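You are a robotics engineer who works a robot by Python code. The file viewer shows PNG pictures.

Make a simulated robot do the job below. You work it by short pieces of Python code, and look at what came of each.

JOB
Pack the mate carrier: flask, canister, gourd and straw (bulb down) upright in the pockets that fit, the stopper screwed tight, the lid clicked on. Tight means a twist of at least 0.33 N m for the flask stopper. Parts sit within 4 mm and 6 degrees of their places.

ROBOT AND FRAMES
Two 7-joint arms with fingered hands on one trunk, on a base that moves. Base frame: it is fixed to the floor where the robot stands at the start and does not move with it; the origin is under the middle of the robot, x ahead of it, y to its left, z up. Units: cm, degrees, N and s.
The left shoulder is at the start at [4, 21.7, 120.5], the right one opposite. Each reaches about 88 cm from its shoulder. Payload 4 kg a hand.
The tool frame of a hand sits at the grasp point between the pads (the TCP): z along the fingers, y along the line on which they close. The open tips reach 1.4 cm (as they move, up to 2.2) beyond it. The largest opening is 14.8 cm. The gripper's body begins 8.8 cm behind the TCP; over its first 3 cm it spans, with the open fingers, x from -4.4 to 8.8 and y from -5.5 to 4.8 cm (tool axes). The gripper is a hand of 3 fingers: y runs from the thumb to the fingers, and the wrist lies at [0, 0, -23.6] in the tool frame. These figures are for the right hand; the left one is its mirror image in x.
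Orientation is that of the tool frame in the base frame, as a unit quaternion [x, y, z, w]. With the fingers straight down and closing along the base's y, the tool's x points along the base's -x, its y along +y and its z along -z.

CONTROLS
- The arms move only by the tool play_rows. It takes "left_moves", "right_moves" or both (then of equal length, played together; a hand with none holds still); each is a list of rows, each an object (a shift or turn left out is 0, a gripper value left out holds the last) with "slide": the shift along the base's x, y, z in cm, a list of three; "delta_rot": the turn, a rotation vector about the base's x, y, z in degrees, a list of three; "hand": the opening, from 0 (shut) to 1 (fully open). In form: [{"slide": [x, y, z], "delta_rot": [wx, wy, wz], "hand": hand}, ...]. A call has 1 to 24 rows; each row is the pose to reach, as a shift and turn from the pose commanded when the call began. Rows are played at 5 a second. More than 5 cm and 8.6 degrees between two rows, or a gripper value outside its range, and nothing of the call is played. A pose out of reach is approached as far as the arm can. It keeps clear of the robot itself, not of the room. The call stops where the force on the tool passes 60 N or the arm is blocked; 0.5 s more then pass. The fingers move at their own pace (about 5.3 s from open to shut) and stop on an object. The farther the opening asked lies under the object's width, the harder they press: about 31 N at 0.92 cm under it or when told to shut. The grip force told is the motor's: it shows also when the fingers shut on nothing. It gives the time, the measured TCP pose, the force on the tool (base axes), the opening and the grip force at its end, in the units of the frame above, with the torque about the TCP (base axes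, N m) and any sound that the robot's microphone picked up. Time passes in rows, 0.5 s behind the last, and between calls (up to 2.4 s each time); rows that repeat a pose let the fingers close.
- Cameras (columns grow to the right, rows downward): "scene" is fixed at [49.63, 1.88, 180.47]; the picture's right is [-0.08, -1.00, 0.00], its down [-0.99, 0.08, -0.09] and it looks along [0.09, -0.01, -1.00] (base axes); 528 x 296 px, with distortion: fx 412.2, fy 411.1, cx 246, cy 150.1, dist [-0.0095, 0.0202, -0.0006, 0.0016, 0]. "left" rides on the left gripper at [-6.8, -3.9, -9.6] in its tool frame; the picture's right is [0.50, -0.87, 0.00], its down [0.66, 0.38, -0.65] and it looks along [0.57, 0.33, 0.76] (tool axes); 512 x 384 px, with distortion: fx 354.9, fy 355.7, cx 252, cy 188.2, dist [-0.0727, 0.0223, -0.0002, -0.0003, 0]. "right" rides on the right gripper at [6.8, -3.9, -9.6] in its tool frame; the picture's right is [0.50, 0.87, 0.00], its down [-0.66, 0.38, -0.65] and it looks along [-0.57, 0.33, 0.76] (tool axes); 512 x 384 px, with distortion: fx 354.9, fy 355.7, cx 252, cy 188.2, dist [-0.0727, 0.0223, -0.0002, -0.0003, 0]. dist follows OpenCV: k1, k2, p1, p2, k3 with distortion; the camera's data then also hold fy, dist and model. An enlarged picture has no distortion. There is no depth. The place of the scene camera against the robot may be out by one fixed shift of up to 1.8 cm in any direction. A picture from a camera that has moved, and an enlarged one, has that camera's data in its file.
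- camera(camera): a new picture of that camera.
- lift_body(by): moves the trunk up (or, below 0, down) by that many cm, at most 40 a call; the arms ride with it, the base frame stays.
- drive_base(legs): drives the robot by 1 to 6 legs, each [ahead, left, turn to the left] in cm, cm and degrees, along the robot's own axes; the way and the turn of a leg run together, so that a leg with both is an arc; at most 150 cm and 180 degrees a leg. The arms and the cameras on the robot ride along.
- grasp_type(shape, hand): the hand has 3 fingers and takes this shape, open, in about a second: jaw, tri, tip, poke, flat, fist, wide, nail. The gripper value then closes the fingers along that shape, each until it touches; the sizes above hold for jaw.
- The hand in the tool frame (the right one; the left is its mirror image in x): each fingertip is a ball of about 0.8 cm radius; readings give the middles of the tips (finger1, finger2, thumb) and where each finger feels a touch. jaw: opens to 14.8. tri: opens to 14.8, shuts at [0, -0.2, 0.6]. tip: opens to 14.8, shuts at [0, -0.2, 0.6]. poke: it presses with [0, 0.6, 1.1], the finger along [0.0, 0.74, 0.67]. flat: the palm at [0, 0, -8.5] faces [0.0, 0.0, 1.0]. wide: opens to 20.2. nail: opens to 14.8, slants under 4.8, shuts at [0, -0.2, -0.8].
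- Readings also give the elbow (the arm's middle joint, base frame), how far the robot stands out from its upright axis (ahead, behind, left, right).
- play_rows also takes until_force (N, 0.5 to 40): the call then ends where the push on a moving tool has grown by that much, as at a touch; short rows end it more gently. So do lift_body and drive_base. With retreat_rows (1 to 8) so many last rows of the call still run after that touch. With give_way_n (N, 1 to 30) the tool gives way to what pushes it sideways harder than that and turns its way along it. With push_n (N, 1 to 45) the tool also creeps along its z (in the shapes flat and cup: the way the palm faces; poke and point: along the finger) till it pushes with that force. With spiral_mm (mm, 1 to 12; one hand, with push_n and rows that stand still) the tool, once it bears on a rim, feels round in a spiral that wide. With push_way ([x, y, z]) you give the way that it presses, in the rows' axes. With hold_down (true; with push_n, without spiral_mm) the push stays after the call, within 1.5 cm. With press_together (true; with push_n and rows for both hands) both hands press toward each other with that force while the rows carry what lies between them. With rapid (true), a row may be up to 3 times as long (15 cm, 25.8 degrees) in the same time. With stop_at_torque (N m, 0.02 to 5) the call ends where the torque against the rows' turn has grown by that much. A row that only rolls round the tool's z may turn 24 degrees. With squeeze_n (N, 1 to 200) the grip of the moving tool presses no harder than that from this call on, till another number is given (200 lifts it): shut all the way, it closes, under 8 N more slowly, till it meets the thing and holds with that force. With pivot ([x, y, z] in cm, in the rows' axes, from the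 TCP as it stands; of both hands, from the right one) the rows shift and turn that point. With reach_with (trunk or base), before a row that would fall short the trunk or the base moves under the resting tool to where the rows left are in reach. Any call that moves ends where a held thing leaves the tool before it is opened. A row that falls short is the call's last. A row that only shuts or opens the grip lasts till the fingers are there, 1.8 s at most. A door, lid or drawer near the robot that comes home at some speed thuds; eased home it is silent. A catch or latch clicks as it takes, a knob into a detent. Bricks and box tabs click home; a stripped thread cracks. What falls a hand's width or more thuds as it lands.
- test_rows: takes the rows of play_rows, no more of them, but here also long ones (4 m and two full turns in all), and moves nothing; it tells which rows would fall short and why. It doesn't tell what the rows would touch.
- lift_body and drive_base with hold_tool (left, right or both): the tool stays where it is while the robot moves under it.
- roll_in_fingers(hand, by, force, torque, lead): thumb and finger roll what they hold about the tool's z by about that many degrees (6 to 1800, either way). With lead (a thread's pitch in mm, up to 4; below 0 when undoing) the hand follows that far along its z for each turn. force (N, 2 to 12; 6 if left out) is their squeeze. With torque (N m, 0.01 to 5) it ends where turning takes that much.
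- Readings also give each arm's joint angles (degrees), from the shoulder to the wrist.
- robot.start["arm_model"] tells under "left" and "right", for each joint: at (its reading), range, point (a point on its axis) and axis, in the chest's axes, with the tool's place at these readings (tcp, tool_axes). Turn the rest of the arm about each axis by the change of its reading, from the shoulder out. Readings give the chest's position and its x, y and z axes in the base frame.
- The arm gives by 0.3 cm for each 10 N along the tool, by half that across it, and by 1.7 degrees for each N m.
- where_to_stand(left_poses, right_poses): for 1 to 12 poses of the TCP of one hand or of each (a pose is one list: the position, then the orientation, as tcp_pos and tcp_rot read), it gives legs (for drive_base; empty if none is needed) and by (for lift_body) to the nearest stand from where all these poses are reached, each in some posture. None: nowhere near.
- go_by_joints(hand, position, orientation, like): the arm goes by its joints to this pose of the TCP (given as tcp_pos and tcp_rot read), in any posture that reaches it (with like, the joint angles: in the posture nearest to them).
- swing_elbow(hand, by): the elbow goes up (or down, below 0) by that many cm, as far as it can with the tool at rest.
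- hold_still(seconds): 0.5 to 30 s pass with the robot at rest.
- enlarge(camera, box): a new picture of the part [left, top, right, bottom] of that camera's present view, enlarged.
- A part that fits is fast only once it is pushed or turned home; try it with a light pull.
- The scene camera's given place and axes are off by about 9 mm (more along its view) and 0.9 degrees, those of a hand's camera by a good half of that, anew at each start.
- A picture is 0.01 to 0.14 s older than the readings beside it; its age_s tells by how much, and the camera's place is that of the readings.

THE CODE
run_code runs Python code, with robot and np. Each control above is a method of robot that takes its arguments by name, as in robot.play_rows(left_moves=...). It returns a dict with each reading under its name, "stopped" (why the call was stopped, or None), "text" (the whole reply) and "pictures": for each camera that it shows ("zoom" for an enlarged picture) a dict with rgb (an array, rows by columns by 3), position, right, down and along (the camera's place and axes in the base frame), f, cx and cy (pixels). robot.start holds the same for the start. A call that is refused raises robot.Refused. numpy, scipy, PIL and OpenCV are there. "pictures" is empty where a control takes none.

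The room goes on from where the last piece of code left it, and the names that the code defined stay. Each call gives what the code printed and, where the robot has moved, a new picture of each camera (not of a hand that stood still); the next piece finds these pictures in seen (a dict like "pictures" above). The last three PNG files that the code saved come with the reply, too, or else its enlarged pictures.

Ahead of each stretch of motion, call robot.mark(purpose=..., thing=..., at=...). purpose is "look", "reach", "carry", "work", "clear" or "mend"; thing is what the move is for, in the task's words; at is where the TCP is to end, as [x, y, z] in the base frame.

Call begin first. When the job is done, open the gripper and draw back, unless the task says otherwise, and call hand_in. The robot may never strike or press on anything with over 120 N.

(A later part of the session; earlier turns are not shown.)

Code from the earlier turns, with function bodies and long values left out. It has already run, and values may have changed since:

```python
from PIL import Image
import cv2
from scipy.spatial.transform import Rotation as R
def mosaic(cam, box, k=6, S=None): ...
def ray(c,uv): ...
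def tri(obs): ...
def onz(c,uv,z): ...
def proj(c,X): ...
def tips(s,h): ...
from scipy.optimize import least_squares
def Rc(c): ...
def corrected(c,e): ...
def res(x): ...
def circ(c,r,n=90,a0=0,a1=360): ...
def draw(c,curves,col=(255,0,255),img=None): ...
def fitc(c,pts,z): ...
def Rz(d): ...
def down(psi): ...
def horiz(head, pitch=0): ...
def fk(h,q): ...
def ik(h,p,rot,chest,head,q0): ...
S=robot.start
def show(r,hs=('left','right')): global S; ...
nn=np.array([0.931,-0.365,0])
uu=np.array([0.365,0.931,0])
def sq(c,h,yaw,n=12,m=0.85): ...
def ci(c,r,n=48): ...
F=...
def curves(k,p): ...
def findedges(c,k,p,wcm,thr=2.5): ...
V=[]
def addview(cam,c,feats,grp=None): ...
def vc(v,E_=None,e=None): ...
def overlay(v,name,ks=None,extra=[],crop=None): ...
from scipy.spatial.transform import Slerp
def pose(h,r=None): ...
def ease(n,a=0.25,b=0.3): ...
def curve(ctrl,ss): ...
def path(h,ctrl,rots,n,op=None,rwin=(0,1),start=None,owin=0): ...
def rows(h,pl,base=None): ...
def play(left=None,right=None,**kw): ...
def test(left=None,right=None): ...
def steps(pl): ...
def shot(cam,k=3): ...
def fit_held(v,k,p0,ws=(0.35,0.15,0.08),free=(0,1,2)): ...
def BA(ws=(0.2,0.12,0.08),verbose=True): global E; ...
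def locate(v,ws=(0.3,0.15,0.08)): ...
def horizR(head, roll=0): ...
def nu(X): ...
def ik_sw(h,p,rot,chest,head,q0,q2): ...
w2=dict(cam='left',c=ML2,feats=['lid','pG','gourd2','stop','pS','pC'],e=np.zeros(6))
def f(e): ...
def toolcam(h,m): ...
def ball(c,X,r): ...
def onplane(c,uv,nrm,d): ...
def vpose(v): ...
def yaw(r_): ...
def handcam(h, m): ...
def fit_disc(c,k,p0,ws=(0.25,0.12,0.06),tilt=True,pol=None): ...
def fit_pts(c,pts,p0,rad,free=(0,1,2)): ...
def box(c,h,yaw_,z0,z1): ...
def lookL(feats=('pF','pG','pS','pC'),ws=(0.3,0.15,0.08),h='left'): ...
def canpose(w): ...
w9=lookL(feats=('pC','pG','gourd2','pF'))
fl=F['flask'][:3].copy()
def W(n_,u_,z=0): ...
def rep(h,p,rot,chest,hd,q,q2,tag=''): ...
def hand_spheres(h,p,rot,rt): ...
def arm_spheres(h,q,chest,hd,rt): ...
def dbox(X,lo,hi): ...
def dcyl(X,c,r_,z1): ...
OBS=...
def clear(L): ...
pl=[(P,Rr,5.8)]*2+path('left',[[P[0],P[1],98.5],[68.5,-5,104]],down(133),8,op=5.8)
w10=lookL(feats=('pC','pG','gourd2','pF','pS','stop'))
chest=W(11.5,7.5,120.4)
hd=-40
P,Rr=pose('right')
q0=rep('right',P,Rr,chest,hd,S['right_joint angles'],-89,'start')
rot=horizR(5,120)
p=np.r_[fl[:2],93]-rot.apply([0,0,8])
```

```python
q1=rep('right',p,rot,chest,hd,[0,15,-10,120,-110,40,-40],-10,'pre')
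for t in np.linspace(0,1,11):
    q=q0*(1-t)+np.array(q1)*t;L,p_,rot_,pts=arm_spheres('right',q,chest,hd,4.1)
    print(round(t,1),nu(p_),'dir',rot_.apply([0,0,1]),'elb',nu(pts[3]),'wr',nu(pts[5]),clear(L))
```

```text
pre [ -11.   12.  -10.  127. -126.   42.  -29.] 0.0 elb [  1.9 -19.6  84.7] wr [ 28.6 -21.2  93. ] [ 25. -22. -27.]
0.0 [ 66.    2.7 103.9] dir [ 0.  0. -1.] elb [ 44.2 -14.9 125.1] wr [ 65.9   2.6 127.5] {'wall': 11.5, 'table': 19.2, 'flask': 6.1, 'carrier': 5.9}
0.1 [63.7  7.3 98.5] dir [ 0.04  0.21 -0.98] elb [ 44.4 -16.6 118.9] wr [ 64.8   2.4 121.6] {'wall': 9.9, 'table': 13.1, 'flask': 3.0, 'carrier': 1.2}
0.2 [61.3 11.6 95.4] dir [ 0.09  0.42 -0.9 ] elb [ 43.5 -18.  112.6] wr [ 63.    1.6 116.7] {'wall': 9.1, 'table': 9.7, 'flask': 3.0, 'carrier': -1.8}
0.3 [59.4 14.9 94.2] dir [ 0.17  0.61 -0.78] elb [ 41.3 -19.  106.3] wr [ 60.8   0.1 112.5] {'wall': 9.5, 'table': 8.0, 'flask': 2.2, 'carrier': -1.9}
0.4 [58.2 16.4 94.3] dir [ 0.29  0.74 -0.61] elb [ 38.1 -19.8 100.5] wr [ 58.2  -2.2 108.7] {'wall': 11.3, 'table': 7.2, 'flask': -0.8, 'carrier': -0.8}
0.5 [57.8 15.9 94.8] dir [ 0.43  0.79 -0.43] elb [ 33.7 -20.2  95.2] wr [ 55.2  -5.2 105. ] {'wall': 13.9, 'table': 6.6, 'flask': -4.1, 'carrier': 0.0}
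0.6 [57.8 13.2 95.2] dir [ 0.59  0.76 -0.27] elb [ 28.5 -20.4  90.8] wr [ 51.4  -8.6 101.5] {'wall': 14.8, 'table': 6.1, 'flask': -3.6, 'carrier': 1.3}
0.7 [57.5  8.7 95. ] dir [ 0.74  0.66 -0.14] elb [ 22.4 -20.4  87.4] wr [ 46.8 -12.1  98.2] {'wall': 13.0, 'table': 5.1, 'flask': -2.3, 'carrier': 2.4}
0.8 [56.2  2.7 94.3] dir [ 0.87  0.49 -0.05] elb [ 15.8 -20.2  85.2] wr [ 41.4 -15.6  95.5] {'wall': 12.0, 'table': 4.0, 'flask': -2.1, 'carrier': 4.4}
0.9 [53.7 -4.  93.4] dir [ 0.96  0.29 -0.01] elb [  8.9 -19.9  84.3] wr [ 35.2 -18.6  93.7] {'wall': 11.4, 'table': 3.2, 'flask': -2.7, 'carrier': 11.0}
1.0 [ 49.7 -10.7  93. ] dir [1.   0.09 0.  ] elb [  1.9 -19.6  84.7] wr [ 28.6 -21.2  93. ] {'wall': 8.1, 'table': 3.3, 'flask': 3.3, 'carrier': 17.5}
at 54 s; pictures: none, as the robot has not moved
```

```python
RH=horizR(5,120);pre=np.r_[fl[:2],93]-RH.apply([0,0,8.5])
q1=rep('right',pre,RH,chest,hd,[0,15,-10,120,-110,40,-40],-10,'pre')
P,Rr=pose('right')
Rm=Slerp([0,1],R.concatenate([Rr,RH]))(0.45)
plA=path('right',[W(56,7,104),W(44,2,98.5)],Rm,15)
q=q0.copy()
for i,(p_,r_,_) in enumerate(plA):
    q,e=ik_sw('right',p_,r_,chest,hd,q,-89+i*0.7)
    if i%2==0: L,_,_,pts=arm_spheres('right',q,chest,hd,min(7,4.1+i*.28));print(nu(p_),q.round(0),'elb',nu(pts[3]),'wr',nu(pts[5]),clear(L))
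qm=q.copy()
for t in np.linspace(0,1,9):
    q=qm*(1-t)+np.array(q1)*t;L,p_,rot_,pts=arm_spheres('right',q,chest,hd,7)
    print(round(t,1),nu(p_),'dir',rot_.apply([0,0,1]),'elb',nu(pts[3]),'wr',nu(pts[5]),clear(L))
```

```text
pre [ -12.   13.  -10.  127. -126.   41.  -29.] 0.0 elb [  1.4 -20.1  84.9] wr [ 28.1 -21.4  93. ] [ 25. -22. -27.]
[ 65.5   2.9 103.9] [  97.  -11.  -89.   54. -122.  114.   70.] elb [ 44.2 -15.7 125.2] wr [ 65.1   2.8 127.5] {'wall': 10.8, 'table': 19.1, 'flask': 6.1, 'carrier': 6.2}
[ 63.    3.7 103.8] [  97.   -7.  -88.   71. -124.  110.   81.] elb [ 44.  -18.6 125.1] wr [ 60.7   3.6 127.3] {'wall': 8.3, 'table': 18.6, 'flask': 6.1, 'carrier': 7.4}
[ 59.2   4.5 103.4] [  95.   -2.  -86.   90. -131.  109.   93.] elb [ 43.6 -21.6 124.3] wr [ 54.    4.3 126.3] {'wall': 6.1, 'table': 17.5, 'flask': 4.4, 'carrier': 7.7}
[ 55.3   4.7 102.5] [  92.    1.  -85.  107. -143.  112.  101.] elb [ 43.3 -23.4 122.4] wr [ 47.3   4.2 124.7] {'wall': 5.0, 'table': 15.9, 'flask': 2.7, 'carrier': 9.0}
[ 51.5   4.2 101.4] [  87.    2.  -83.  122. -159.  123.  102.] elb [ 43.1 -24.3 119. ] wr [ 40.8   3.3 122.4] {'wall': 4.5, 'table': 14.0, 'flask': 1.9, 'carrier': 10.9}
[ 47.8   3.4 100.1] [  78.    2.  -82.  135. -184.  143.   90.] elb [ 42.3 -24.3 113.2] wr [ 34.7   1.8 119.7] {'wall': 5.2, 'table': 12.6, 'flask': 2.6, 'carrier': 13.4}
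[45.1  2.4 99. ] [  68.    2.  -82.  144. -230.  180.   52.] elb [ 40.8 -23.7 107.6] wr [ 30.3   0.3 117.2] {'wall': 6.7, 'table': 12.2, 'flask': 4.3, 'carrier': 15.5}
[44.   2.  98.5] [  69.    3.  -86.  147. -234.  180.   54.] elb [ 40.8 -24.2 107.8] wr [ 28.6  -0.5 116.1] {'wall': 6.5, 'table': 12.2, 'flask': 5.0, 'carrier': 16.5}
0.0 [44.1  2.  98.5] dir [ 0.65 -0.14 -0.75] elb [ 40.8 -24.2 107.8] wr [ 28.6  -0.5 116.1] {'wall': 6.5, 'table': 12.2, 'flask': 5.0, 'carrier': 16.5}
0.1 [44.9  3.5 98. ] dir [ 0.64 -0.05 -0.76] elb [ 38.1 -24.2 102.4] wr [ 30.4  -1.  116. ] {'wall': 8.8, 'table': 11.1, 'flask': 5.2, 'carrier': 14.1}
0.2 [45.7  5.1 97.2] dir [ 0.64  0.09 -0.76] elb [ 34.6 -24.   97.4] wr [ 32.4  -2.4 115.1] {'wall': 12.1, 'table': 9.5, 'flask': 6.5, 'carrier': 12.3}
0.4 [46.4  6.5 96.4] dir [ 0.66  0.25 -0.71] elb [ 30.3 -23.6  93.1] wr [ 34.2  -4.6 113.2] {'wall': 16.3, 'table': 7.7, 'flask': 5.7, 'carrier': 11.4}
0.5 [47.2  7.1 96. ] dir [ 0.69  0.39 -0.61] elb [ 25.4 -23.1  89.5] wr [ 35.4  -7.4 110.3] {'wall': 21.1, 'table': 6.3, 'flask': 3.6, 'carrier': 11.0}
0.6 [48.1  6.4 95.9] dir [ 0.75  0.48 -0.45] elb [ 19.8 -22.4  86.8] wr [ 35.7 -10.6 106.6] {'wall': 19.3, 'table': 5.7, 'flask': 2.2, 'carrier': 11.0}
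0.8 [49.2  3.4 95.8] dir [ 0.84  0.47 -0.27] elb [ 13.9 -21.7  85.1] wr [ 34.7 -14.1 102.1] {'wall': 17.3, 'table': 5.0, 'flask': 2.6, 'carrier': 11.1}
0.9 [49.9 -2.4 95. ] dir [ 0.94  0.33 -0.1 ] elb [  7.7 -20.9  84.4] wr [ 32.2 -17.8  97.4] {'wall': 13.1, 'table': 3.9, 'flask': 0.1, 'carrier': 13.3}
1.0 [ 49.2 -10.9  93. ] dir [1.   0.09 0.  ] elb [  1.4 -20.1  84.9] wr [ 28.1 -21.4  93. ] {'wall': 8.3, 'table': 2.0, 'flask': 4.3, 'carrier': 17.9}
at 54 s; pictures: none, as the robot has not moved
```

```python
RH=horizR(7,120)
for back,lat in((11,0),):
  pre=np.r_[fl[:2],94]-RH.apply([0,0,back])
  q1=rep('right',pre,RH,chest,hd,[0,15,-10,120,-110,40,-40],-5,'pre')
  for qm in([84,2,-86,103,-125,98,75],):
    qm=np.array(qm,float)
    for qa,qb in((q0,qm),(qm,q1)):
      for t in np.linspace(0,1,11):
        q=qa*(1-t)+qb*t;L,p_,rot_,pts=arm_spheres('right',q,chest,hd,6.8 if qa is qm else 4.1+2.7*t)
        print(round(t,1),nu(p_),'dir',rot_.apply([0,0,1]),'elb',nu(pts[3]),'wr',nu(pts[5]),clear(L))
```

```text
pre [ -14.   14.   -5.  130. -121.   46.  -33.] 0.0 elb [  0.  -20.8  85.3] wr [ 26.4 -23.6  94. ] [ 24. -25. -26.]
0.0 [ 66.    2.7 103.9] dir [ 0.  0. -1.] elb [ 44.2 -14.9 125.1] wr [ 65.9   2.6 127.5] {'wall': 11.5, 'table': 19.2, 'flask': 6.1, 'carrier': 5.9}
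0.1 [ 65.    3.2 102.8] dir [ 0.01  0.01 -1.  ] elb [ 44.3 -15.9 124.4] wr [ 64.8   3.  126.3] {'wall': 10.6, 'table': 18.0, 'flask': 5.7, 'carrier': 5.7}
0.2 [ 64.    3.8 101.7] dir [ 0.02  0.01 -1.  ] elb [ 44.3 -16.8 123.6] wr [ 63.6   3.3 125.2] {'wall': 9.7, 'table': 16.9, 'flask': 5.6, 'carrier': 5.2}
0.3 [ 62.8   4.4 100.7] dir [ 0.03  0.02 -1.  ] elb [ 44.3 -17.8 122.8] wr [ 62.2   3.6 124.2] {'wall': 8.9, 'table': 15.8, 'flask': 5.4, 'carrier': 4.3}
0.4 [61.4  5.  99.8] dir [ 0.05  0.04 -1.  ] elb [ 44.2 -18.7 122. ] wr [ 60.7   3.8 123.3] {'wall': 8.1, 'table': 14.9, 'flask': 4.3, 'carrier': 3.4}
0.5 [60.   5.6 99. ] dir [ 0.06  0.06 -1.  ] elb [ 44.1 -19.6 121.2] wr [ 59.1   3.9 122.4] {'wall': 7.4, 'table': 13.9, 'flask': 3.3, 'carrier': 2.4}
0.6 [58.4  6.2 98.2] dir [ 0.07  0.08 -0.99] elb [ 44.  -20.6 120.4] wr [ 57.4   3.9 121.7] {'wall': 6.7, 'table': 13.1, 'flask': 2.3, 'carrier': 1.7}
0.7 [56.7  6.8 97.6] dir [ 0.09  0.1  -0.99] elb [ 43.8 -21.5 119.5] wr [ 55.7   3.8 120.9] {'wall': 6.0, 'table': 12.3, 'flask': 1.5, 'carrier': 2.0}
0.8 [54.8  7.3 97. ] dir [ 0.1   0.13 -0.99] elb [ 43.5 -22.4 118.7] wr [ 53.8   3.6 120.3] {'wall': 5.5, 'table': 11.6, 'flask': 1.0, 'carrier': 3.0}
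0.9 [52.8  7.8 96.6] dir [ 0.11  0.16 -0.98] elb [ 43.3 -23.3 117.9] wr [ 51.8   3.3 119.7] {'wall': 5.1, 'table': 11.0, 'flask': 1.1, 'carrier': 4.1}
1.0 [50.7  8.2 96.3] dir [ 0.12  0.2  -0.97] elb [ 43.  -24.2 117. ] wr [ 49.8   2.8 119.2] {'wall': 4.7, 'table': 10.7, 'flask': 1.9, 'carrier': 5.6}
0.0 [50.7  8.2 96.3] dir [ 0.12  0.2  -0.97] elb [ 43.  -24.2 117. ] wr [ 49.8   2.8 119.2] {'wall': 4.7, 'table': 10.7, 'flask': 1.9, 'carrier': 5.6}
0.1 [48.6 12.4 96.8] dir [ 0.15  0.44 -0.89] elb [ 41.8 -24.7 111.3] wr [ 49.1   1.5 117.7] {'wall': 5.4, 'table': 10.4, 'flask': 3.7, 'carrier': 7.0}
0.2 [47.5 15.2 98.3] dir [ 0.2   0.63 -0.75] elb [ 39.7 -24.9 105.8] wr [ 48.5  -0.4 116. ] {'wall': 7.1, 'table': 10.7, 'flask': 5.4, 'carrier': 8.5}
0.3 [ 47.3  16.3 100.3] dir [ 0.28  0.77 -0.58] elb [ 36.7 -24.9 100.6] wr [ 47.8  -2.9 113.9] {'wall': 9.8, 'table': 11.3, 'flask': 6.2, 'carrier': 9.9}
0.4 [ 48.   15.8 102. ] dir [ 0.38  0.83 -0.39] elb [ 33.  -24.7  96. ] wr [ 46.8  -5.8 111.3] {'wall': 13.4, 'table': 11.7, 'flask': 4.6, 'carrier': 10.0}
0.5 [ 49.3  13.6 103. ] dir [ 0.51  0.83 -0.22] elb [ 28.6 -24.4  92. ] wr [ 45.3  -9.  108.3] {'wall': 15.2, 'table': 11.7, 'flask': 3.3, 'carrier': 9.4}
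0.6 [ 50.5  10.  102.9] dir [ 0.64  0.76 -0.09] elb [ 23.5 -23.8  88.8] wr [ 43.1 -12.3 105. ] {'wall': 14.1, 'table': 11.2, 'flask': -0.2, 'carrier': 10.1}
0.7 [ 51.3   5.3 101.7] dir [0.76 0.64 0.  ] elb [ 18.  -23.1  86.4] wr [ 40.1 -15.4 101.6] {'wall': 12.8, 'table': 9.8, 'flask': -1.8, 'carrier': 11.0}
0.8 [51.2 -0.3 99.6] dir [0.87 0.49 0.05] elb [ 12.1 -22.4  85. ] wr [ 36.2 -18.4  98.5] {'wall': 13.3, 'table': 7.8, 'flask': -0.2, 'carrier': 10.7}
0.9 [49.9 -6.3 96.9] dir [0.95 0.31 0.04] elb [  6.1 -21.6  84.6] wr [ 31.6 -21.2  95.9] {'wall': 9.7, 'table': 5.3, 'flask': 0.2, 'carrier': 15.0}
1.0 [ 47.2 -12.3  94. ] dir [0.99 0.12 0.  ] elb [  0.  -20.8  85.3] wr [ 26.4 -23.6  94. ] {'wall': 8.5, 'table': 3.1, 'flask': 6.6, 'carrier': 20.6}
at 54 s; pictures: none, as the robot has not moved
```

```python
def clr(L): return np.array([min(f(X)-r_ for X,r_ in L) for f in OBS.values()])
hold=np.r_[fl[:2],92.8]-RH.apply([0,0,0.3]);pre=hold-RH.apply([0,0,9])+[0,0,1]
qpre=rep('right',pre,RH,chest,hd,[0,15,-10,120,-110,40,-40],-8,'pre')
def f(x):
    qm,qe=x[:7],x[7:];r_=[]
    for qa,qb,rt in((q0,qm,5.5),(qm,qe,6.6)):
        pp=[]
        for t in np.linspace(0,1,9):
            L,p_,_,_=arm_spheres('right',qa*(1-t)+qb*t,chest,hd,rt);r_+=list(np.maximum(0,4.5-clr(L))*4);pp.append(p_)
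        r_+=list(np.diff(pp,axis=0).ravel()*0.25)
    r_+=list((p_-pre)*0.35)+list((qe-qpre)*0.03)+[(qm[2]+86)*1,(qe[2]+8)*0.5]+list((qm-q0)*0.01)
    return np.array(r_)
o=least_squares(f,np.r_[[84,0,-86,110,-125,98,75],qpre],max_nfev=14,diff_step=1e-3);qm,qe=o.x[:7],o.x[7:];print(qm,qe)
for qa,qb in((q0,qm),(qm,qe)):
      for t in np.linspace(0,1,9):
        q=qa*(1-t)+qb*t;L,p_,rot_,pts=arm_spheres('right',q,chest,hd,6.6 if qa is qm else 4.1+2.5*t)
        print(round(t,1),nu(p_),'dir',rot_.apply([0,0,1]),'elb',nu(pts[3]),'wr',nu(pts[5]),clear(L))
```

```text
pre [ -11.   14.   -8.  128. -123.   44.  -30.] 0.0 elb [  1.4 -21.1  85.1] wr [ 27.9 -22.8  93.8] [ 25. -23. -27.]
[  83.51   -6.69  -85.79  158.71 -195.33  132.62    9.71] [  -9.22   21.56   -8.21  132.18 -115.07   51.19  -20.15]
0.0 [ 66.    2.7 103.9] dir [ 0.  0. -1.] elb [ 44.2 -14.9 125.1] wr [ 65.9   2.6 127.5] {'wall': 11.5, 'table': 19.2, 'flask': 6.1, 'carrier': 5.9}
0.1 [ 63.4   4.  102.3] dir [ 0.03 -0.12 -0.99] elb [ 44.3 -15.4 124.1] wr [ 61.7   6.4 125.7] {'wall': 11.0, 'table': 17.2, 'flask': 4.9, 'carrier': 5.3}
0.2 [ 61.    5.5 101.3] dir [ 0.12 -0.22 -0.97] elb [ 44.4 -15.9 123.1] wr [ 56.6   9.2 124.2] {'wall': 10.5, 'table': 15.8, 'flask': 4.7, 'carrier': 5.0}
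0.4 [ 58.3   7.1 101. ] dir [ 0.24 -0.26 -0.93] elb [ 44.4 -16.4 122.1] wr [ 50.8  10.8 123. ] {'wall': 10.1, 'table': 15.0, 'flask': 5.1, 'carrier': 6.2}
0.5 [ 55.3   9.  101.3] dir [ 0.39 -0.25 -0.89] elb [ 44.4 -16.9 121. ] wr [ 44.6  11.  122.2] {'wall': 9.6, 'table': 14.7, 'flask': 6.3, 'carrier': 7.9}
0.6 [ 51.7  10.8 102.2] dir [ 0.54 -0.17 -0.82] elb [ 44.4 -17.4 120. ] wr [ 38.4   9.9 121.6] {'wall': 9.2, 'table': 15.0, 'flask': 8.0, 'carrier': 11.4}
0.8 [ 47.5  12.2 103.6] dir [ 0.67 -0.04 -0.75] elb [ 44.3 -17.8 118.9] wr [ 32.5   7.4 121.2] {'wall': 8.8, 'table': 16.3, 'flask': 10.4, 'carrier': 15.6}
0.9 [ 42.5  13.  105.7] dir [ 0.75  0.13 -0.65] elb [ 44.2 -18.3 117.9] wr [ 27.2   3.7 120.9] {'wall': 8.5, 'table': 19.3, 'flask': 13.4, 'carrier': 19.6}
1.0 [ 37.1  12.7 108.1] dir [ 0.79  0.32 -0.53] elb [ 44.1 -18.7 116.8] wr [ 22.7  -1.1 120.6] {'wall': 8.2, 'table': 23.5, 'flask': 13.8, 'carrier': 24.5}
0.0 [ 37.1  12.7 108.1] dir [ 0.79  0.32 -0.53] elb [ 44.1 -18.7 116.8] wr [ 22.7  -1.1 120.6] {'wall': 8.2, 'table': 23.5, 'flask': 13.8, 'carrier': 24.5}
0.1 [ 37.2  14.3 108.4] dir [ 0.73  0.44 -0.53] elb [ 42.4 -20.6 110.1] wr [ 25.1  -1.5 120.9] {'wall': 7.6, 'table': 21.9, 'flask': 12.1, 'carrier': 23.9}
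0.2 [ 38.1  14.9 108.8] dir [ 0.68  0.55 -0.49] elb [ 39.4 -22.1 103.6] wr [ 27.9  -3.  120.4] {'wall': 8.8, 'table': 16.5, 'flask': 14.1, 'carrier': 22.9}
0.4 [ 39.5  14.3 108.9] dir [ 0.65  0.64 -0.41] elb [ 35.1 -23.3  97.7] wr [ 30.7  -5.3 118.6] {'wall': 12.0, 'table': 13.6, 'flask': 15.6, 'carrier': 21.4}
0.5 [ 41.4  12.3 108.4] dir [ 0.66  0.69 -0.31] elb [ 29.6 -24.2  92.7] wr [ 33.   -8.5 115.6] {'wall': 16.8, 'table': 14.8, 'flask': 12.9, 'carrier': 19.4}
0.6 [ 43.5   8.9 107. ] dir [ 0.7   0.69 -0.19] elb [ 23.2 -24.8  88.9] wr [ 34.1 -12.2 111.4] {'wall': 19.1, 'table': 17.4, 'flask': 7.8, 'carrier': 17.2}
0.8 [ 45.3   4.1 104.5] dir [ 0.78  0.62 -0.08] elb [ 16.1 -25.2  86.5] wr [ 33.6 -16.3 106.4] {'wall': 16.6, 'table': 14.0, 'flask': 4.5, 'carrier': 15.1}
0.9 [ 46.2  -2.3 100.9] dir [ 0.87  0.49 -0.02] elb [  8.8 -25.5  85.6] wr [ 31.4 -20.6 101.3] {'wall': 13.4, 'table': 9.9, 'flask': 4.5, 'carrier': 15.8}
1.0 [45.6 -9.9 96.5] dir [ 0.95  0.31 -0.01] elb [  1.5 -25.7  86.3] wr [ 27.4 -24.9  96.7] {'wall': 9.0, 'table': 5.4, 'flask': 5.5, 'carrier': 21.0}
at 54 s; pictures: none, as the robot has not moved
```

```python
lo=np.tile([-50,-15,-140,10,-150,20,-160],2);hi=np.tile([160,100,140,132,150,140,160],2)
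o=least_squares(f,np.r_[[84,0,-86,120,-135,105,75],qe],bounds=(lo,hi),max_nfev=14,diff_step=1e-3);qm,qe=o.x[:7],o.x[7:];print(qm,qe)
for qa,qb in((q0,qm),(qm,qe)):
      for t in np.linspace(0,1,9):
        q=qa*(1-t)+qb*t;L,p_,rot_,pts=arm_spheres('right',q,chest,hd,6.6 if qa is qm else 4.1+2.5*t)
        print(round(t,1),nu(p_),'dir',rot_.apply([0,0,1]),'elb',nu(pts[3]),'wr',nu(pts[5]),clear(L))
```

```text
Traceback (most recent call last):
  File "code40", line 3, in <module>
    o=least_squares(f,np.r_[[84,0,-86,120,-135,105,75],qe],bounds=(lo,hi),max_nfev=14,diff_step=1e-3);qm,qe=o.x[:7],o.x[7:];print(qm,qe)
ValueError: Initial guess is outside of provided bounds
at 54 s; pictures: none, as the robot has not moved
```

```python
o=least_squares(f,np.clip(np.r_[[84,0,-86,120,-135,105,75],qe],lo+1,hi-1),bounds=(lo,hi),max_nfev=14,diff_step=1e-3);qm,qe=o.x[:7],o.x[7:];print(qm,qe)
for qa,qb in((q0,qm),(qm,qe)):
      for t in np.linspace(0,1,9):
        q=qa*(1-t)+qb*t;L,p_,rot_,pts=arm_spheres('right',q,chest,hd,6.6 if qa is qm else 4.1+2.5*t)
        print(round(t,1),nu(p_),'dir',rot_.apply([0,0,1]),'elb',nu(pts[3]),'wr',nu(pts[5]),clear(L))
```

```text
[  86.21    2.59  -85.94  120.2  -133.57  111.14   82.06] [  -8.3    32.43   -8.62  130.44 -100.3    59.23  -17.04]
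0.0 [ 66.    2.7 103.9] dir [ 0.  0. -1.] elb [ 44.2 -14.9 125.1] wr [ 65.9   2.6 127.5] {'wall': 11.5, 'table': 19.2, 'flask': 6.1, 'carrier': 5.9}
0.1 [ 63.9   3.5 102.6] dir [ 0.   -0.01 -1.  ] elb [ 44.3 -16.1 124.3] wr [ 63.8   3.8 126.2] {'wall': 10.4, 'table': 17.9, 'flask': 5.7, 'carrier': 6.0}
0.2 [ 61.6   4.3 101.5] dir [ 0.01 -0.02 -1.  ] elb [ 44.3 -17.4 123.5] wr [ 61.3   4.7 125.1] {'wall': 9.2, 'table': 16.7, 'flask': 5.8, 'carrier': 4.9}
0.4 [ 59.1   4.9 100.5] dir [ 0.02 -0.03 -1.  ] elb [ 44.2 -18.6 122.7] wr [ 58.6   5.3 124.1] {'wall': 8.2, 'table': 15.7, 'flask': 5.5, 'carrier': 4.5}
0.5 [56.5  5.3 99.6] dir [ 0.03 -0.03 -1.  ] elb [ 44.1 -19.8 121.9] wr [ 55.5   5.6 123.2] {'wall': 7.2, 'table': 14.8, 'flask': 4.8, 'carrier': 4.6}
0.6 [53.6  5.6 98.9] dir [ 0.05 -0.02 -1.  ] elb [ 43.9 -21.  121. ] wr [ 52.3   5.6 122.5] {'wall': 6.3, 'table': 13.9, 'flask': 4.4, 'carrier': 5.8}
0.8 [50.5  5.7 98.3] dir [ 0.08 -0.01 -1.  ] elb [ 43.6 -22.2 120.2] wr [ 48.8   5.2 121.8] {'wall': 5.6, 'table': 13.4, 'flask': 4.6, 'carrier': 7.9}
0.9 [47.3  5.6 97.9] dir [ 0.1   0.02 -0.99] elb [ 43.3 -23.4 119.3] wr [ 45.3   4.4 121.3] {'wall': 5.0, 'table': 13.4, 'flask': 5.5, 'carrier': 10.1}
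1.0 [44.   5.3 97.5] dir [ 0.12  0.04 -0.99] elb [ 43.  -24.6 118.4] wr [ 41.7   3.2 120.9] {'wall': 4.5, 'table': 13.2, 'flask': 6.8, 'carrier': 12.7}
0.0 [44.   5.3 97.5] dir [ 0.12  0.04 -0.99] elb [ 43.  -24.6 118.4] wr [ 41.7   3.2 120.9] {'wall': 4.5, 'table': 13.2, 'flask': 6.8, 'carrier': 12.7}
0.1 [41.6  8.7 97.8] dir [ 0.1   0.35 -0.93] elb [ 41.2 -26.6 111.5] wr [ 42.5   0.1 119.7] {'wall': 5.1, 'table': 12.5, 'flask': 7.2, 'carrier': 14.2}
0.2 [40.5 10.5 99. ] dir [ 0.12  0.6  -0.79] elb [ 38.  -28.2 104.9] wr [ 43.1  -3.8 117.5] {'wall': 7.8, 'table': 13.6, 'flask': 7.0, 'carrier': 15.3}
0.4 [ 40.6  10.5 100.3] dir [ 0.19  0.78 -0.6 ] elb [ 33.4 -29.4  99.1] wr [ 43.2  -8.1 114.4] {'wall': 12.0, 'table': 15.1, 'flask': 6.4, 'carrier': 15.8}
0.5 [ 41.3   8.8 101. ] dir [ 0.3   0.86 -0.41] elb [ 27.8 -30.2  94.3] wr [ 42.2 -12.7 110.6] {'wall': 13.6, 'table': 13.6, 'flask': 5.2, 'carrier': 15.6}
0.6 [ 42.3   5.5 100.7] dir [ 0.44  0.86 -0.25] elb [ 21.3 -30.9  90.8] wr [ 40.  -17.3 106.5] {'wall': 11.4, 'table': 11.9, 'flask': 4.5, 'carrier': 15.3}
0.8 [42.8  1.  99.4] dir [ 0.59  0.79 -0.14] elb [ 14.4 -31.3  88.7] wr [ 36.5 -21.5 102.7] {'wall': 11.2, 'table': 10.2, 'flask': 4.5, 'carrier': 15.7}
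0.9 [42.4 -4.3 97.5] dir [ 0.73  0.68 -0.09] elb [  7.3 -31.6  88.2] wr [ 32.1 -25.4  99.5] {'wall': 12.9, 'table': 8.4, 'flask': 4.5, 'carrier': 18.2}
1.0 [ 40.9 -10.   95.3] dir [ 0.84  0.53 -0.09] elb [  0.4 -31.9  89.3] wr [ 27.  -28.9  97.4] {'wall': 10.5, 'table': 7.4, 'flask': 7.9, 'carrier': 23.3}
at 54 s; pictures: none, as the robot has not moved
```

```python
robot.mark(purpose='reach',thing='flask',at=[50.1,-27.4,92.8])
r=show(robot.drive_base(legs=[[1.6,3.7,-36.8]],hold_tool='both'))
print(nu(np.array(r['right_elbow'])),nu(np.array(r['left_elbow'])),nu(np.array(r['chest position'])))
```

```text
t 59.6 stopped: None
left pos [68.49, -5.0, 103.69] zyx [132.72   0.39  -0.33] F [-0.2, 0.4, -0.3] T [0.03, 0.01, -0.01] open 5.81 grip 0.0
   tips [[-3.23, 1.84, 0.59], [3.27, 1.84, 0.55], [-0.02, -3.75, 0.57]] q [92.3, 54.0, -79.4, 105.5, -130.1, 126.3, 90.4] elbow [66.55, 22.42, 121.63]
right pos [62.49, -21.38, 103.91] zyx [ 8.49 -0.11  0.01] F [0.1, -0.4, 0.1] T [-0.02, 0.02, 0.0] open 6.56 grip 0.1
   tips [[3.49, 1.97, 0.62], [-3.56, 2.0, 0.61], [-0.01, -4.2, 0.59]] q [99.8, -12.7, -92.5, 52.3, -116.5, 112.3, 69.5] elbow [35.59, -30.0, 126.1]
  | robot x, y, heading: [13.04, 3.28, -40.2]
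  | chest position: [13.54, 2.83, 120.28]
  | stops so far: 1
[ 44.1 -14.9 126.1] [ 53.8  45.2 121.6] [ 11.6   7.6 120.3]
at 60 s; pictures: scene
```

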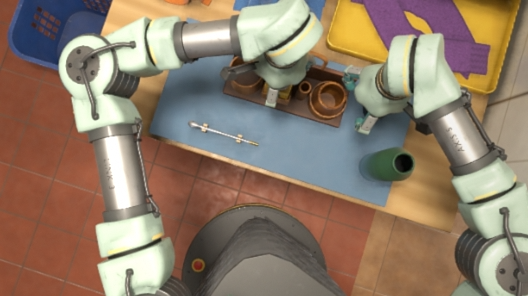

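```python
chest=np.array(S['chest position']);hd=-40.2
_,pm,rm,_=arm_spheres('right',qm,chest,hd,7)
pl=path('right',[W(55,6.5,101),pm],rm,13,op=12.4)
print(steps(pl));test(right=pl)
r=play(right=pl)
print(nu(np.array(r['right_elbow'])))
qa=np.array(r['right_joint angles']);chest=np.array(S['chest position'])
for t in np.linspace(0,1,9):
    q=qa*(1-t)+qe*t;L,p_,rot_,pts=arm_spheres('right',q,chest,hd,7)
    print(round(t,1),nu(p_),'elb',nu(pts[3]),'wr',nu(pts[5]),clear(L))
```

```text
(np.float64(2.2783233684856214), np.float64(4.019647105775639))
every row is in reach
right fingertips at the last pose, as now bent (base frame): [[39.1, -12.5, 96.3], [43.7, -7.2, 97.1], [45.9, -13.9, 97.1]]
t 62.6 stopped: None
right pos [42.88, -11.08, 97.44] zyx [48.8  -6.91  2.26] F [0.1, -0.7, 0.3] T [0.01, 0.02, 0.02] open 12.38 grip 0.1
   tips [[6.11, 3.54, 0.62], [-5.95, 3.52, 0.6], [-0.04, -6.95, 0.64]] q [92.6, 2.1, -91.1, 121.0, -126.5, 101.5, 88.8] elbow [30.84, -38.71, 121.92]
  | right joints allow a turn about the tool's z of: [110.0, -270.0]
  | robot x, y, heading: [13.05, 3.28, -40.2]
  | chest position: [13.47, 2.84, 120.23]
  | stops so far: 1
[ 42.8 -24.8 121.9]
0.0 [43.6  5.5 97.7] elb [ 43.  -24.3 122.1] wr [ 41.1   3.6 121.1] {'wall': 4.6, 'table': 13.5, 'flask': 7.0, 'carrier': 12.9}
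0.1 [40.9  9.6 98.3] elb [ 41.8 -26.5 114.6] wr [ 41.8   0.9 120.2] {'wall': 4.5, 'table': 13.0, 'flask': 8.2, 'carrier': 14.7}
0.2 [ 39.7  11.8 100. ] elb [ 39.  -28.3 107.4] wr [ 42.6  -2.8 118.3] {'wall': 6.7, 'table': 14.6, 'flask': 8.2, 'carrier': 16.1}
0.4 [ 39.9  11.8 101.8] elb [ 34.7 -29.6 100.8] wr [ 42.9  -7.2 115.4] {'wall': 10.8, 'table': 16.3, 'flask': 7.5, 'carrier': 16.6}
0.5 [ 41.    9.9 102.7] elb [ 29.1 -30.5  95.4] wr [ 42.2 -11.9 111.6] {'wall': 13.5, 'table': 14.9, 'flask': 5.9, 'carrier': 16.4}
0.6 [ 42.3   6.3 102.3] elb [ 22.4 -31.   91.3] wr [ 40.2 -16.6 107.3] {'wall': 11.8, 'table': 13.1, 'flask': 4.4, 'carrier': 15.8}
0.8 [ 43.    1.5 100.6] elb [ 15.1 -31.4  88.8] wr [ 36.8 -21.1 103.1] {'wall': 11.2, 'table': 10.8, 'flask': 4.2, 'carrier': 15.7}
0.9 [42.6 -4.1 98. ] elb [  7.6 -31.6  88.1] wr [ 32.2 -25.2  99.6] {'wall': 13.0, 'table': 8.4, 'flask': 4.0, 'carrier': 18.0}
1.0 [ 40.8 -10.   95.1] elb [  0.3 -31.8  89.1] wr [ 26.9 -28.9  97.2] {'wall': 10.5, 'table': 7.1, 'flask': 7.8, 'carrier': 23.3}
at 63 s; pictures: scene, right
```

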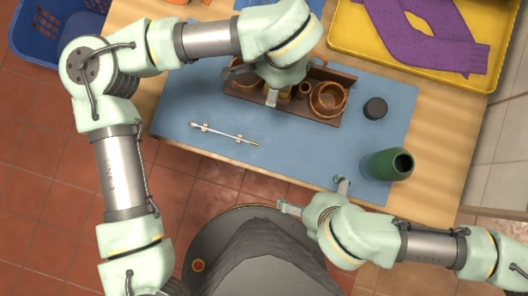

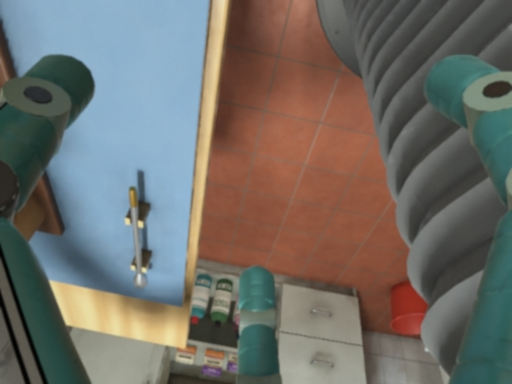

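```python
MR7=shot('right')
MS3,_=mosaic('scene',[140,20,430,215],k=6)
_,pe,re,_=arm_spheres('right',qe,chest,hd,7)
r=show(robot.go_by_joints(hand='right',position=[float(x) for x in pe],orientation=[float(x) for x in re.as_quat()],like=[float(x) for x in qe]),['right'])
print(nu(np.array(r['right_elbow'])))
```

```text
t 66.2 stopped: None
right pos [34.31, -24.25, 95.27] zyx [117.27 -57.68  80.27] F [1.2, 0.4, 0.3] T [-0.03, -0.03, 0.0] open 12.37 grip 0.0
   tips [[6.11, 3.54, 0.62], [-5.95, 3.52, 0.6], [-0.04, -6.95, 0.64]] q [9.5, 57.9, -44.9, 131.2, -66.8, 18.3, -23.7] elbow [-13.07, -42.37, 99.59]
  | robot x, y, heading: [13.05, 3.28, -40.2]
  | chest position: [13.35, 2.72, 120.27]
  | stops so far: 1
[  3.3 -44.2  99.6]
at 66 s; pictures: scene, right, 456_zoom.png, 457_zoom.png, 458_zoom.png
```

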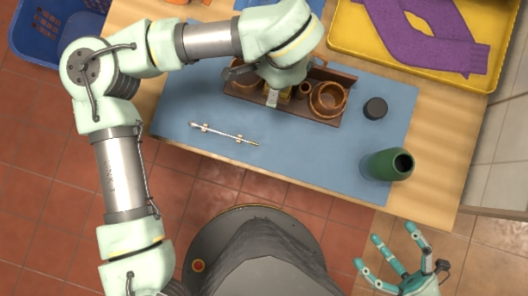

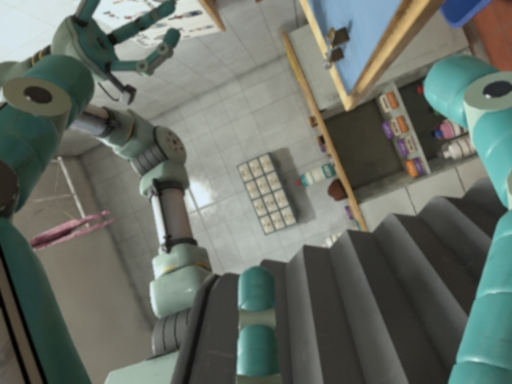

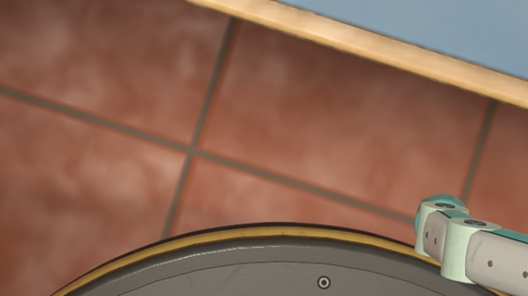

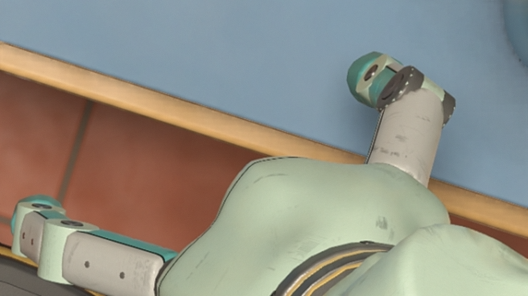

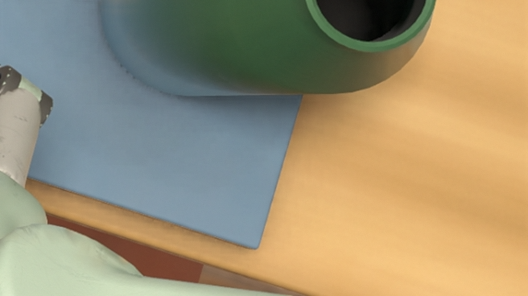

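```python
def follow(h,pl,q,chest,hd):
    q=np.array(q,float);out=[]
    for p_,r_,_ in pl:
        pc=Rz(-hd).apply(p_-chest);rc=Rz(-hd)*r_
        def err(q):
            a,b,_=fk(h,q);return np.r_[a-pc,np.degrees((b*rc.inv()).as_rotvec())*0.5]
        for it in range(8):
            e=err(q);J=np.stack([(err(q+0.01*np.eye(7)[i])-e)/0.01 for i in range(7)],1)
            q=q-J.T@np.linalg.solve(J@J.T+1e-4*np.eye(6),e)*(0.5 if it<4 else 1)
        out.append(q.copy())
    return out
chest=np.array(S['chest position'])
for head in(10,18,25,32):
    RH=horizR(head,120);hold=np.r_[fl[:2],92.8]-RH.apply([0,0,0.3])-Rz(head).apply([0,1.3,0])
    pl=path('right',[hold-RH.apply([0,0,8]),hold],RH,12,rwin=(0,0.6))
    print(head);test(right=pl)
    Q=follow('right',pl,S['right_joint angles'],chest,hd)
    for q in Q[1::2]:
        L,p_,_,pts=arm_spheres('right',q,chest,hd,7);print('  ',q.round(0),nu(pts[3]),clear(L))
```

```text
10
every row is in reach
right fingertips at the last pose, as now bent (base frame): [[51.5, -32.0, 86.5], [49.7, -21.7, 92.6], [51.5, -32.0, 98.7]]
   [ 11.  57. -47. 130. -70.  13. -22.] [  4.3 -44.2  99.5] {'wall': 9.5, 'table': 5.5, 'flask': 7.1, 'carrier': 22.8}
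   [ 26.  58. -68. 128. -73.  -8. -16.] [  8.5 -45.5 101.2] {'wall': 7.7, 'table': 2.9, 'flask': 5.5, 'carrier': 21.6}
   [ 32.  53. -77. 125. -61. -23. -29.] [ 11.9 -44.6 100.2] {'wall': 6.5, 'table': 2.2, 'flask': 3.7, 'carrier': 18.7}
   [ 35.  48. -78. 120. -58. -26. -34.] [ 14.8 -43.   98.8] {'wall': 5.8, 'table': 2.0, 'flask': 1.7, 'carrier': 14.9}
   [ 38.  43. -79. 116. -55. -26. -35.] [ 17.6 -41.7  98.2] {'wall': 6.6, 'table': 1.8, 'flask': 0.5, 'carrier': 11.6}
   [ 39.  41. -79. 114. -53. -26. -36.] [ 18.8 -41.1  98. ] {'wall': 7.3, 'table': 1.8, 'flask': 0.5, 'carrier': 10.2}
18
every row is in reach
right fingertips at the last pose, as now bent (base frame): [[52.1, -31.8, 86.5], [48.9, -21.9, 92.6], [52.2, -31.8, 98.7]]
   [ 10.  56. -45. 129. -68.  17. -25.] [  4.2 -43.8  99. ] {'wall': 9.2, 'table': 5.5, 'flask': 7.0, 'carrier': 22.8}
   [ 12.  52. -45. 125. -72.  13. -29.] [  5.7 -42.5  97.1] {'wall': 6.6, 'table': 2.8, 'flask': 5.3, 'carrier': 21.5}
   [ 14.  47. -46. 120. -77.  10. -33.] [  7.6 -40.7  95. ] {'wall': 4.8, 'table': 2.3, 'flask': 3.5, 'carrier': 19.4}
   [ 18.  42. -48. 115. -79.   8. -34.] [ 10.7 -39.2  93.7] {'wall': 4.5, 'table': 2.0, 'flask': 1.5, 'carrier': 15.8}
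   [ 24.  39. -54. 111. -82.   5. -28.] [ 14.3 -38.8  93.9] {'wall': 6.0, 'table': 1.8, 'flask': 0.5, 'carrier': 12.4}
   [ 29.  39. -60. 109. -83.   1. -24.] [ 16.2 -39.   94.7] {'wall': 6.8, 'table': 1.8, 'flask': 0.5, 'carrier': 11.0}
25
every row is in reach
right fingertips at the last pose, as now bent (base frame): [[52.7, -31.6, 86.5], [48.2, -22.1, 92.6], [52.7, -31.6, 98.7]]
   [ 10.  55. -43. 128. -67.  20. -28.] [  4.2 -43.6  98.7] {'wall': 8.9, 'table': 5.5, 'flask': 7.0, 'carrier': 22.7}
   [ 11.  50. -40. 122. -68.  23. -37.] [  5.7 -41.8  96.3] {'wall': 5.8, 'table': 2.7, 'flask': 5.1, 'carrier': 21.3}
   [ 12.  44. -38. 116. -70.  25. -47.] [  7.9 -39.5  93.8] {'wall': 3.7, 'table': 2.3, 'flask': 3.3, 'carrier': 19.2}
   [ 16.  38. -40. 110. -71.  26. -51.] [ 11.1 -37.7  92.4] {'wall': 4.0, 'table': 2.0, 'flask': 1.4, 'carrier': 16.5}
   [ 21.  34. -43. 105. -73.  25. -49.] [ 14.3 -36.5  92. ] {'wall': 5.7, 'table': 1.8, 'flask': 0.5, 'carrier': 13.1}
   [ 23.  33. -45. 104. -75.  24. -47.] [ 15.5 -36.   91.9] {'wall': 5.2, 'table': 1.8, 'flask': 0.5, 'carrier': 11.7}
32
every row is in reach
right fingertips at the last pose, as now bent (base frame): [[53.2, -31.3, 86.5], [47.6, -22.4, 92.6], [53.2, -31.2, 98.7]]
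   [ 10.  55. -42. 127. -66.  23. -30.] [  4.2 -43.4  98.4] {'wall': 8.7, 'table': 5.5, 'flask': 6.9, 'carrier': 22.7}
   [ 11.  49. -38. 119. -66.  30. -43.] [  6.3 -41.5  95.9] {'wall': 5.0, 'table': 2.7, 'flask': 4.9, 'carrier': 21.1}
   [ 15.  42. -37. 111. -66.  37. -55.] [  9.3 -39.4  93.7] {'wall': 3.0, 'table': 2.3, 'flask': 3.0, 'carrier': 18.9}
   [ 19.  37. -38. 104. -67.  39. -60.] [ 12.9 -37.7  92.6] {'wall': 3.7, 'table': 2.0, 'flask': 1.3, 'carrier': 16.4}
   [ 23.  33. -41.  99. -69.  39. -59.] [ 15.9 -36.2  92.2] {'wall': 2.8, 'table': 1.8, 'flask': 0.5, 'carrier': 13.6}
   [ 25.  31. -42.  98. -70.  38. -58.] [ 17.1 -35.5  92. ] {'wall': 2.3, 'table': 1.8, 'flask': 0.5, 'carrier': 12.2}
at 66 s; pictures: scene
```

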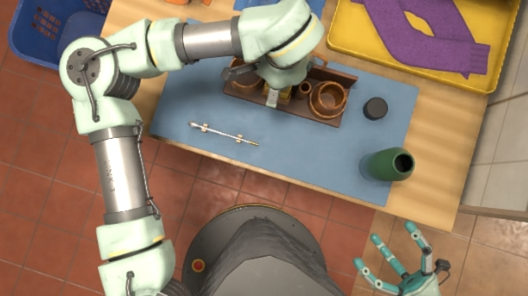

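```python
addview('scene',MS3,['flask','stop','gourd2'])
w10['feats'].append('lid2')
import time;t_=time.time();BA(ws=(0.08,));print(time.time()-t_)
fl=F['flask'][:3].copy();st=F['stop'][:3].copy();ZM=F['lid'][2]-1.62
ex=[circ([fl[0],fl[1],z],r_) for z,r_ in((ZM,3.4),(98.3,3.4),(fl[2],2.09),(101.3,2.09))]+[circ([st[0],st[1],ZM],2.52),circ([st[0],st[1],st[2]-.2],2.52)]
a=draw(vc(V[2]),ex)[0:400,50:550];b=draw(vc(V[0]),ex)[430:1030,1236:1736];c_=draw(vc(V[1]),ex)[0:600,0:500];d=draw(vc(w2),ex)[750:1150,200:700]
Image.fromarray(cv2.resize(np.concatenate([np.r_[a,b],np.r_[d,c_]],1),None,fx=1.4,fy=1.4,interpolation=cv2.INTER_CUBIC)).save('o.png')
```

```text
scene 672 0.22 [ 0.  0.  0. -0.  0.  0.]
right 551 0.19 [-0.03  0.02 -0.03  0.02 -0.05  0.03]
right 623 0.24 [ 0.04  0.09 -0.02  0.01  0.06  0.08]
right 306 0.3 [ 0.07  0.01 -0.01  0.07 -0.1   0.06]
right 240 0.5 [-0.15 -0.11  0.07 -0.17  0.27 -0.32]
right 192 0.3 [-0.02 -0.08  0.02  0.11 -0.04  0.08]
right 198 0.43 [ 0.02  0.08 -0.03  0.01 -0.05 -0.01]
right 386 0.26 [ 0.05 -0.02 -0.02  0.08  0.01  0.08]
scene 92 0.22 [ 0. -0. -0.  0.  0. -0.]
left 149 0.38 [0.03 0.01 0.02 0.13 0.09 0.  ]
left 163 0.45 [ 0.   -0.02 -0.01  0.02 -0.03  0.06]
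left 161 0.45 [ 0.01  0.01  0.03  0.08 -0.03 -0.07]
left 162 0.49 [-0.01  0.02 -0.01 -0.1  -0.03 -0.01]
left 161 0.28 [-0.    0.12 -0.01 -0.26 -0.05  0.02]
left 207 0.37 [ 0.02 -0.08 -0.07  0.04 -0.1   0.08]
left 304 0.24 [-0.04 -0.07  0.02  0.02 -0.05  0.04]
scene 189 0.13 [-0.  0.  0.  0. -0.  0.]
{'scene': array([ 0.51,  0.96, -0.71, -0.38, -0.76, -0.14]), 'right': array([-0.41, -0.23, -0.35,  0.22,  0.18,  0.01]), 'left': array([ 0.03, -0.12, -0.58, -0.12, -0.38,  0.23])}
pF [73.48  0.75 92.19  3.53  3.83] sd [0.07 0.06 0.14]
pG [ 66.4  -17.41  88.39   3.92   4.24] sd [0.07 0.06 0.15]
pS [ 68.61 -11.73  92.7    0.98   1.3 ] sd [0.07 0.06 0.14]
pC [ 70.65  -6.5   89.35   2.94   3.25 -21.27] sd [0.07 0.06 0.15]
gourd [ 54.52 -12.66  91.44   2.58   2.98] sd [0.06 0.05 0.14]
lid [60.65 -5.26 84.8   2.3 ] sd [0.06 0.06 0.15]
can [68.47 18.96 93.32  1.79  2.05] sd [0.06 0.06 0.15]
flask [ 50.33 -27.39 103.24   1.78   2.09] sd [0.06 0.07 0.14]
stop [ 64.01 -28.91  86.19   2.3 ] sd [0.08 0.07 0.15]
gourd2 [ 66.39 -17.4   92.63   2.58   2.99] sd [0.07 0.06 0.14]
lid2 [70.68 -6.46 95.1   2.3 ] sd [0.54 1.34 2.61]
9.053765296936035
at 66 s; pictures: o.png
```

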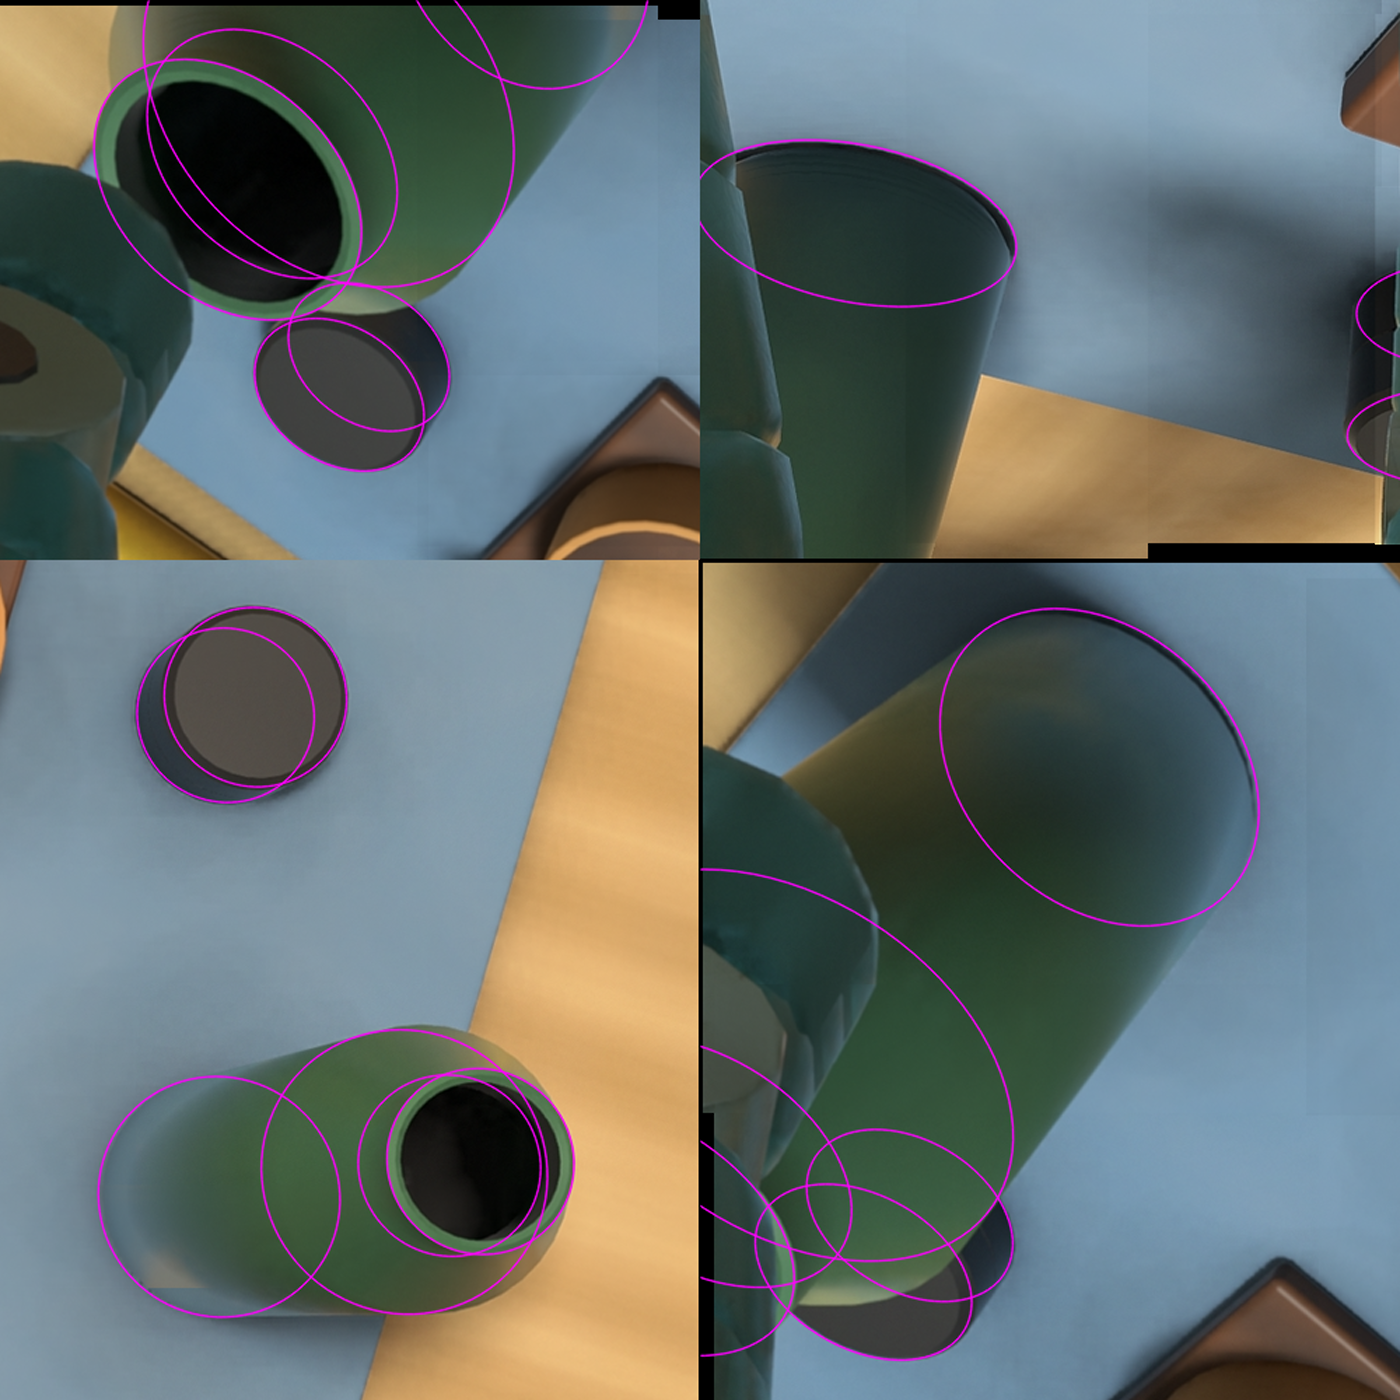

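```python
head=25;RH=horizR(head,120);hold=np.r_[fl[:2],93.0]-RH.apply([0,0,0.4])-Rz(head).apply([0,1.38,0])
plr=path('right',[hold-RH.apply([0,0,8]),hold],RH,16,rwin=(0,0.6))
pll=path('left',[[st[0]+0.3,st[1]+1,104.5],[st[0],st[1],99],[st[0],st[1],90.0]],down(160),16,op=6.6,rwin=(0,0.8))
print(steps(plr),steps(pll))
for p_,r_,_ in pll[::2]+pll[-1:]: print(nu(p_),clear(hand_spheres('left',p_,r_,4.1)))
test(left=pll,right=plr)
```

```text
(np.float64(1.446738060859464), np.float64(3.4181940786806293)) (np.float64(2.8927652683020466), np.float64(2.727330724353987))
[ 65.7  19.7 103.8] {'wall': 43.9, 'table': 19.0, 'flask': 20.8, 'carrier': 4.5}
[ 66.4  16.2 103.9] {'wall': 40.6, 'table': 19.1, 'flask': 18.4, 'carrier': 3.8}
[ 67.5  10.6 103.9] {'wall': 35.4, 'table': 19.2, 'flask': 12.8, 'carrier': 4.0}
[ 68.6   4.9 103.8] {'wall': 29.7, 'table': 19.0, 'flask': 7.8, 'carrier': 3.8}
[ 69.7  -0.7 103.1] {'wall': 24.1, 'table': 18.4, 'flask': 4.4, 'carrier': 6.5}
[70.1 -3.4 98.8] {'wall': 21.4, 'table': 14.1, 'flask': 3.3, 'carrier': 3.0}
[70.1 -3.5 93.6] {'wall': 21.2, 'table': 8.9, 'flask': 3.3, 'carrier': -0.1}
[70.1 -3.6 90.6] {'wall': 21.1, 'table': 5.9, 'flask': 3.3, 'carrier': -0.8}
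[70.1 -3.6 90. ] {'wall': 21.1, 'table': 5.3, 'flask': 3.3, 'carrier': -0.8}
every row is in reach
left fingertips at the last pose, as now bent (base frame): [[60.4, -29.7, 89.4], [66.4, -32.0, 89.4], [65.3, -25.7, 89.4]]
right fingertips at the last pose, as now bent (base frame): [[52.6, -31.7, 86.7], [48.2, -22.2, 92.8], [52.6, -31.7, 98.9]]
at 66 s; pictures: scene
```

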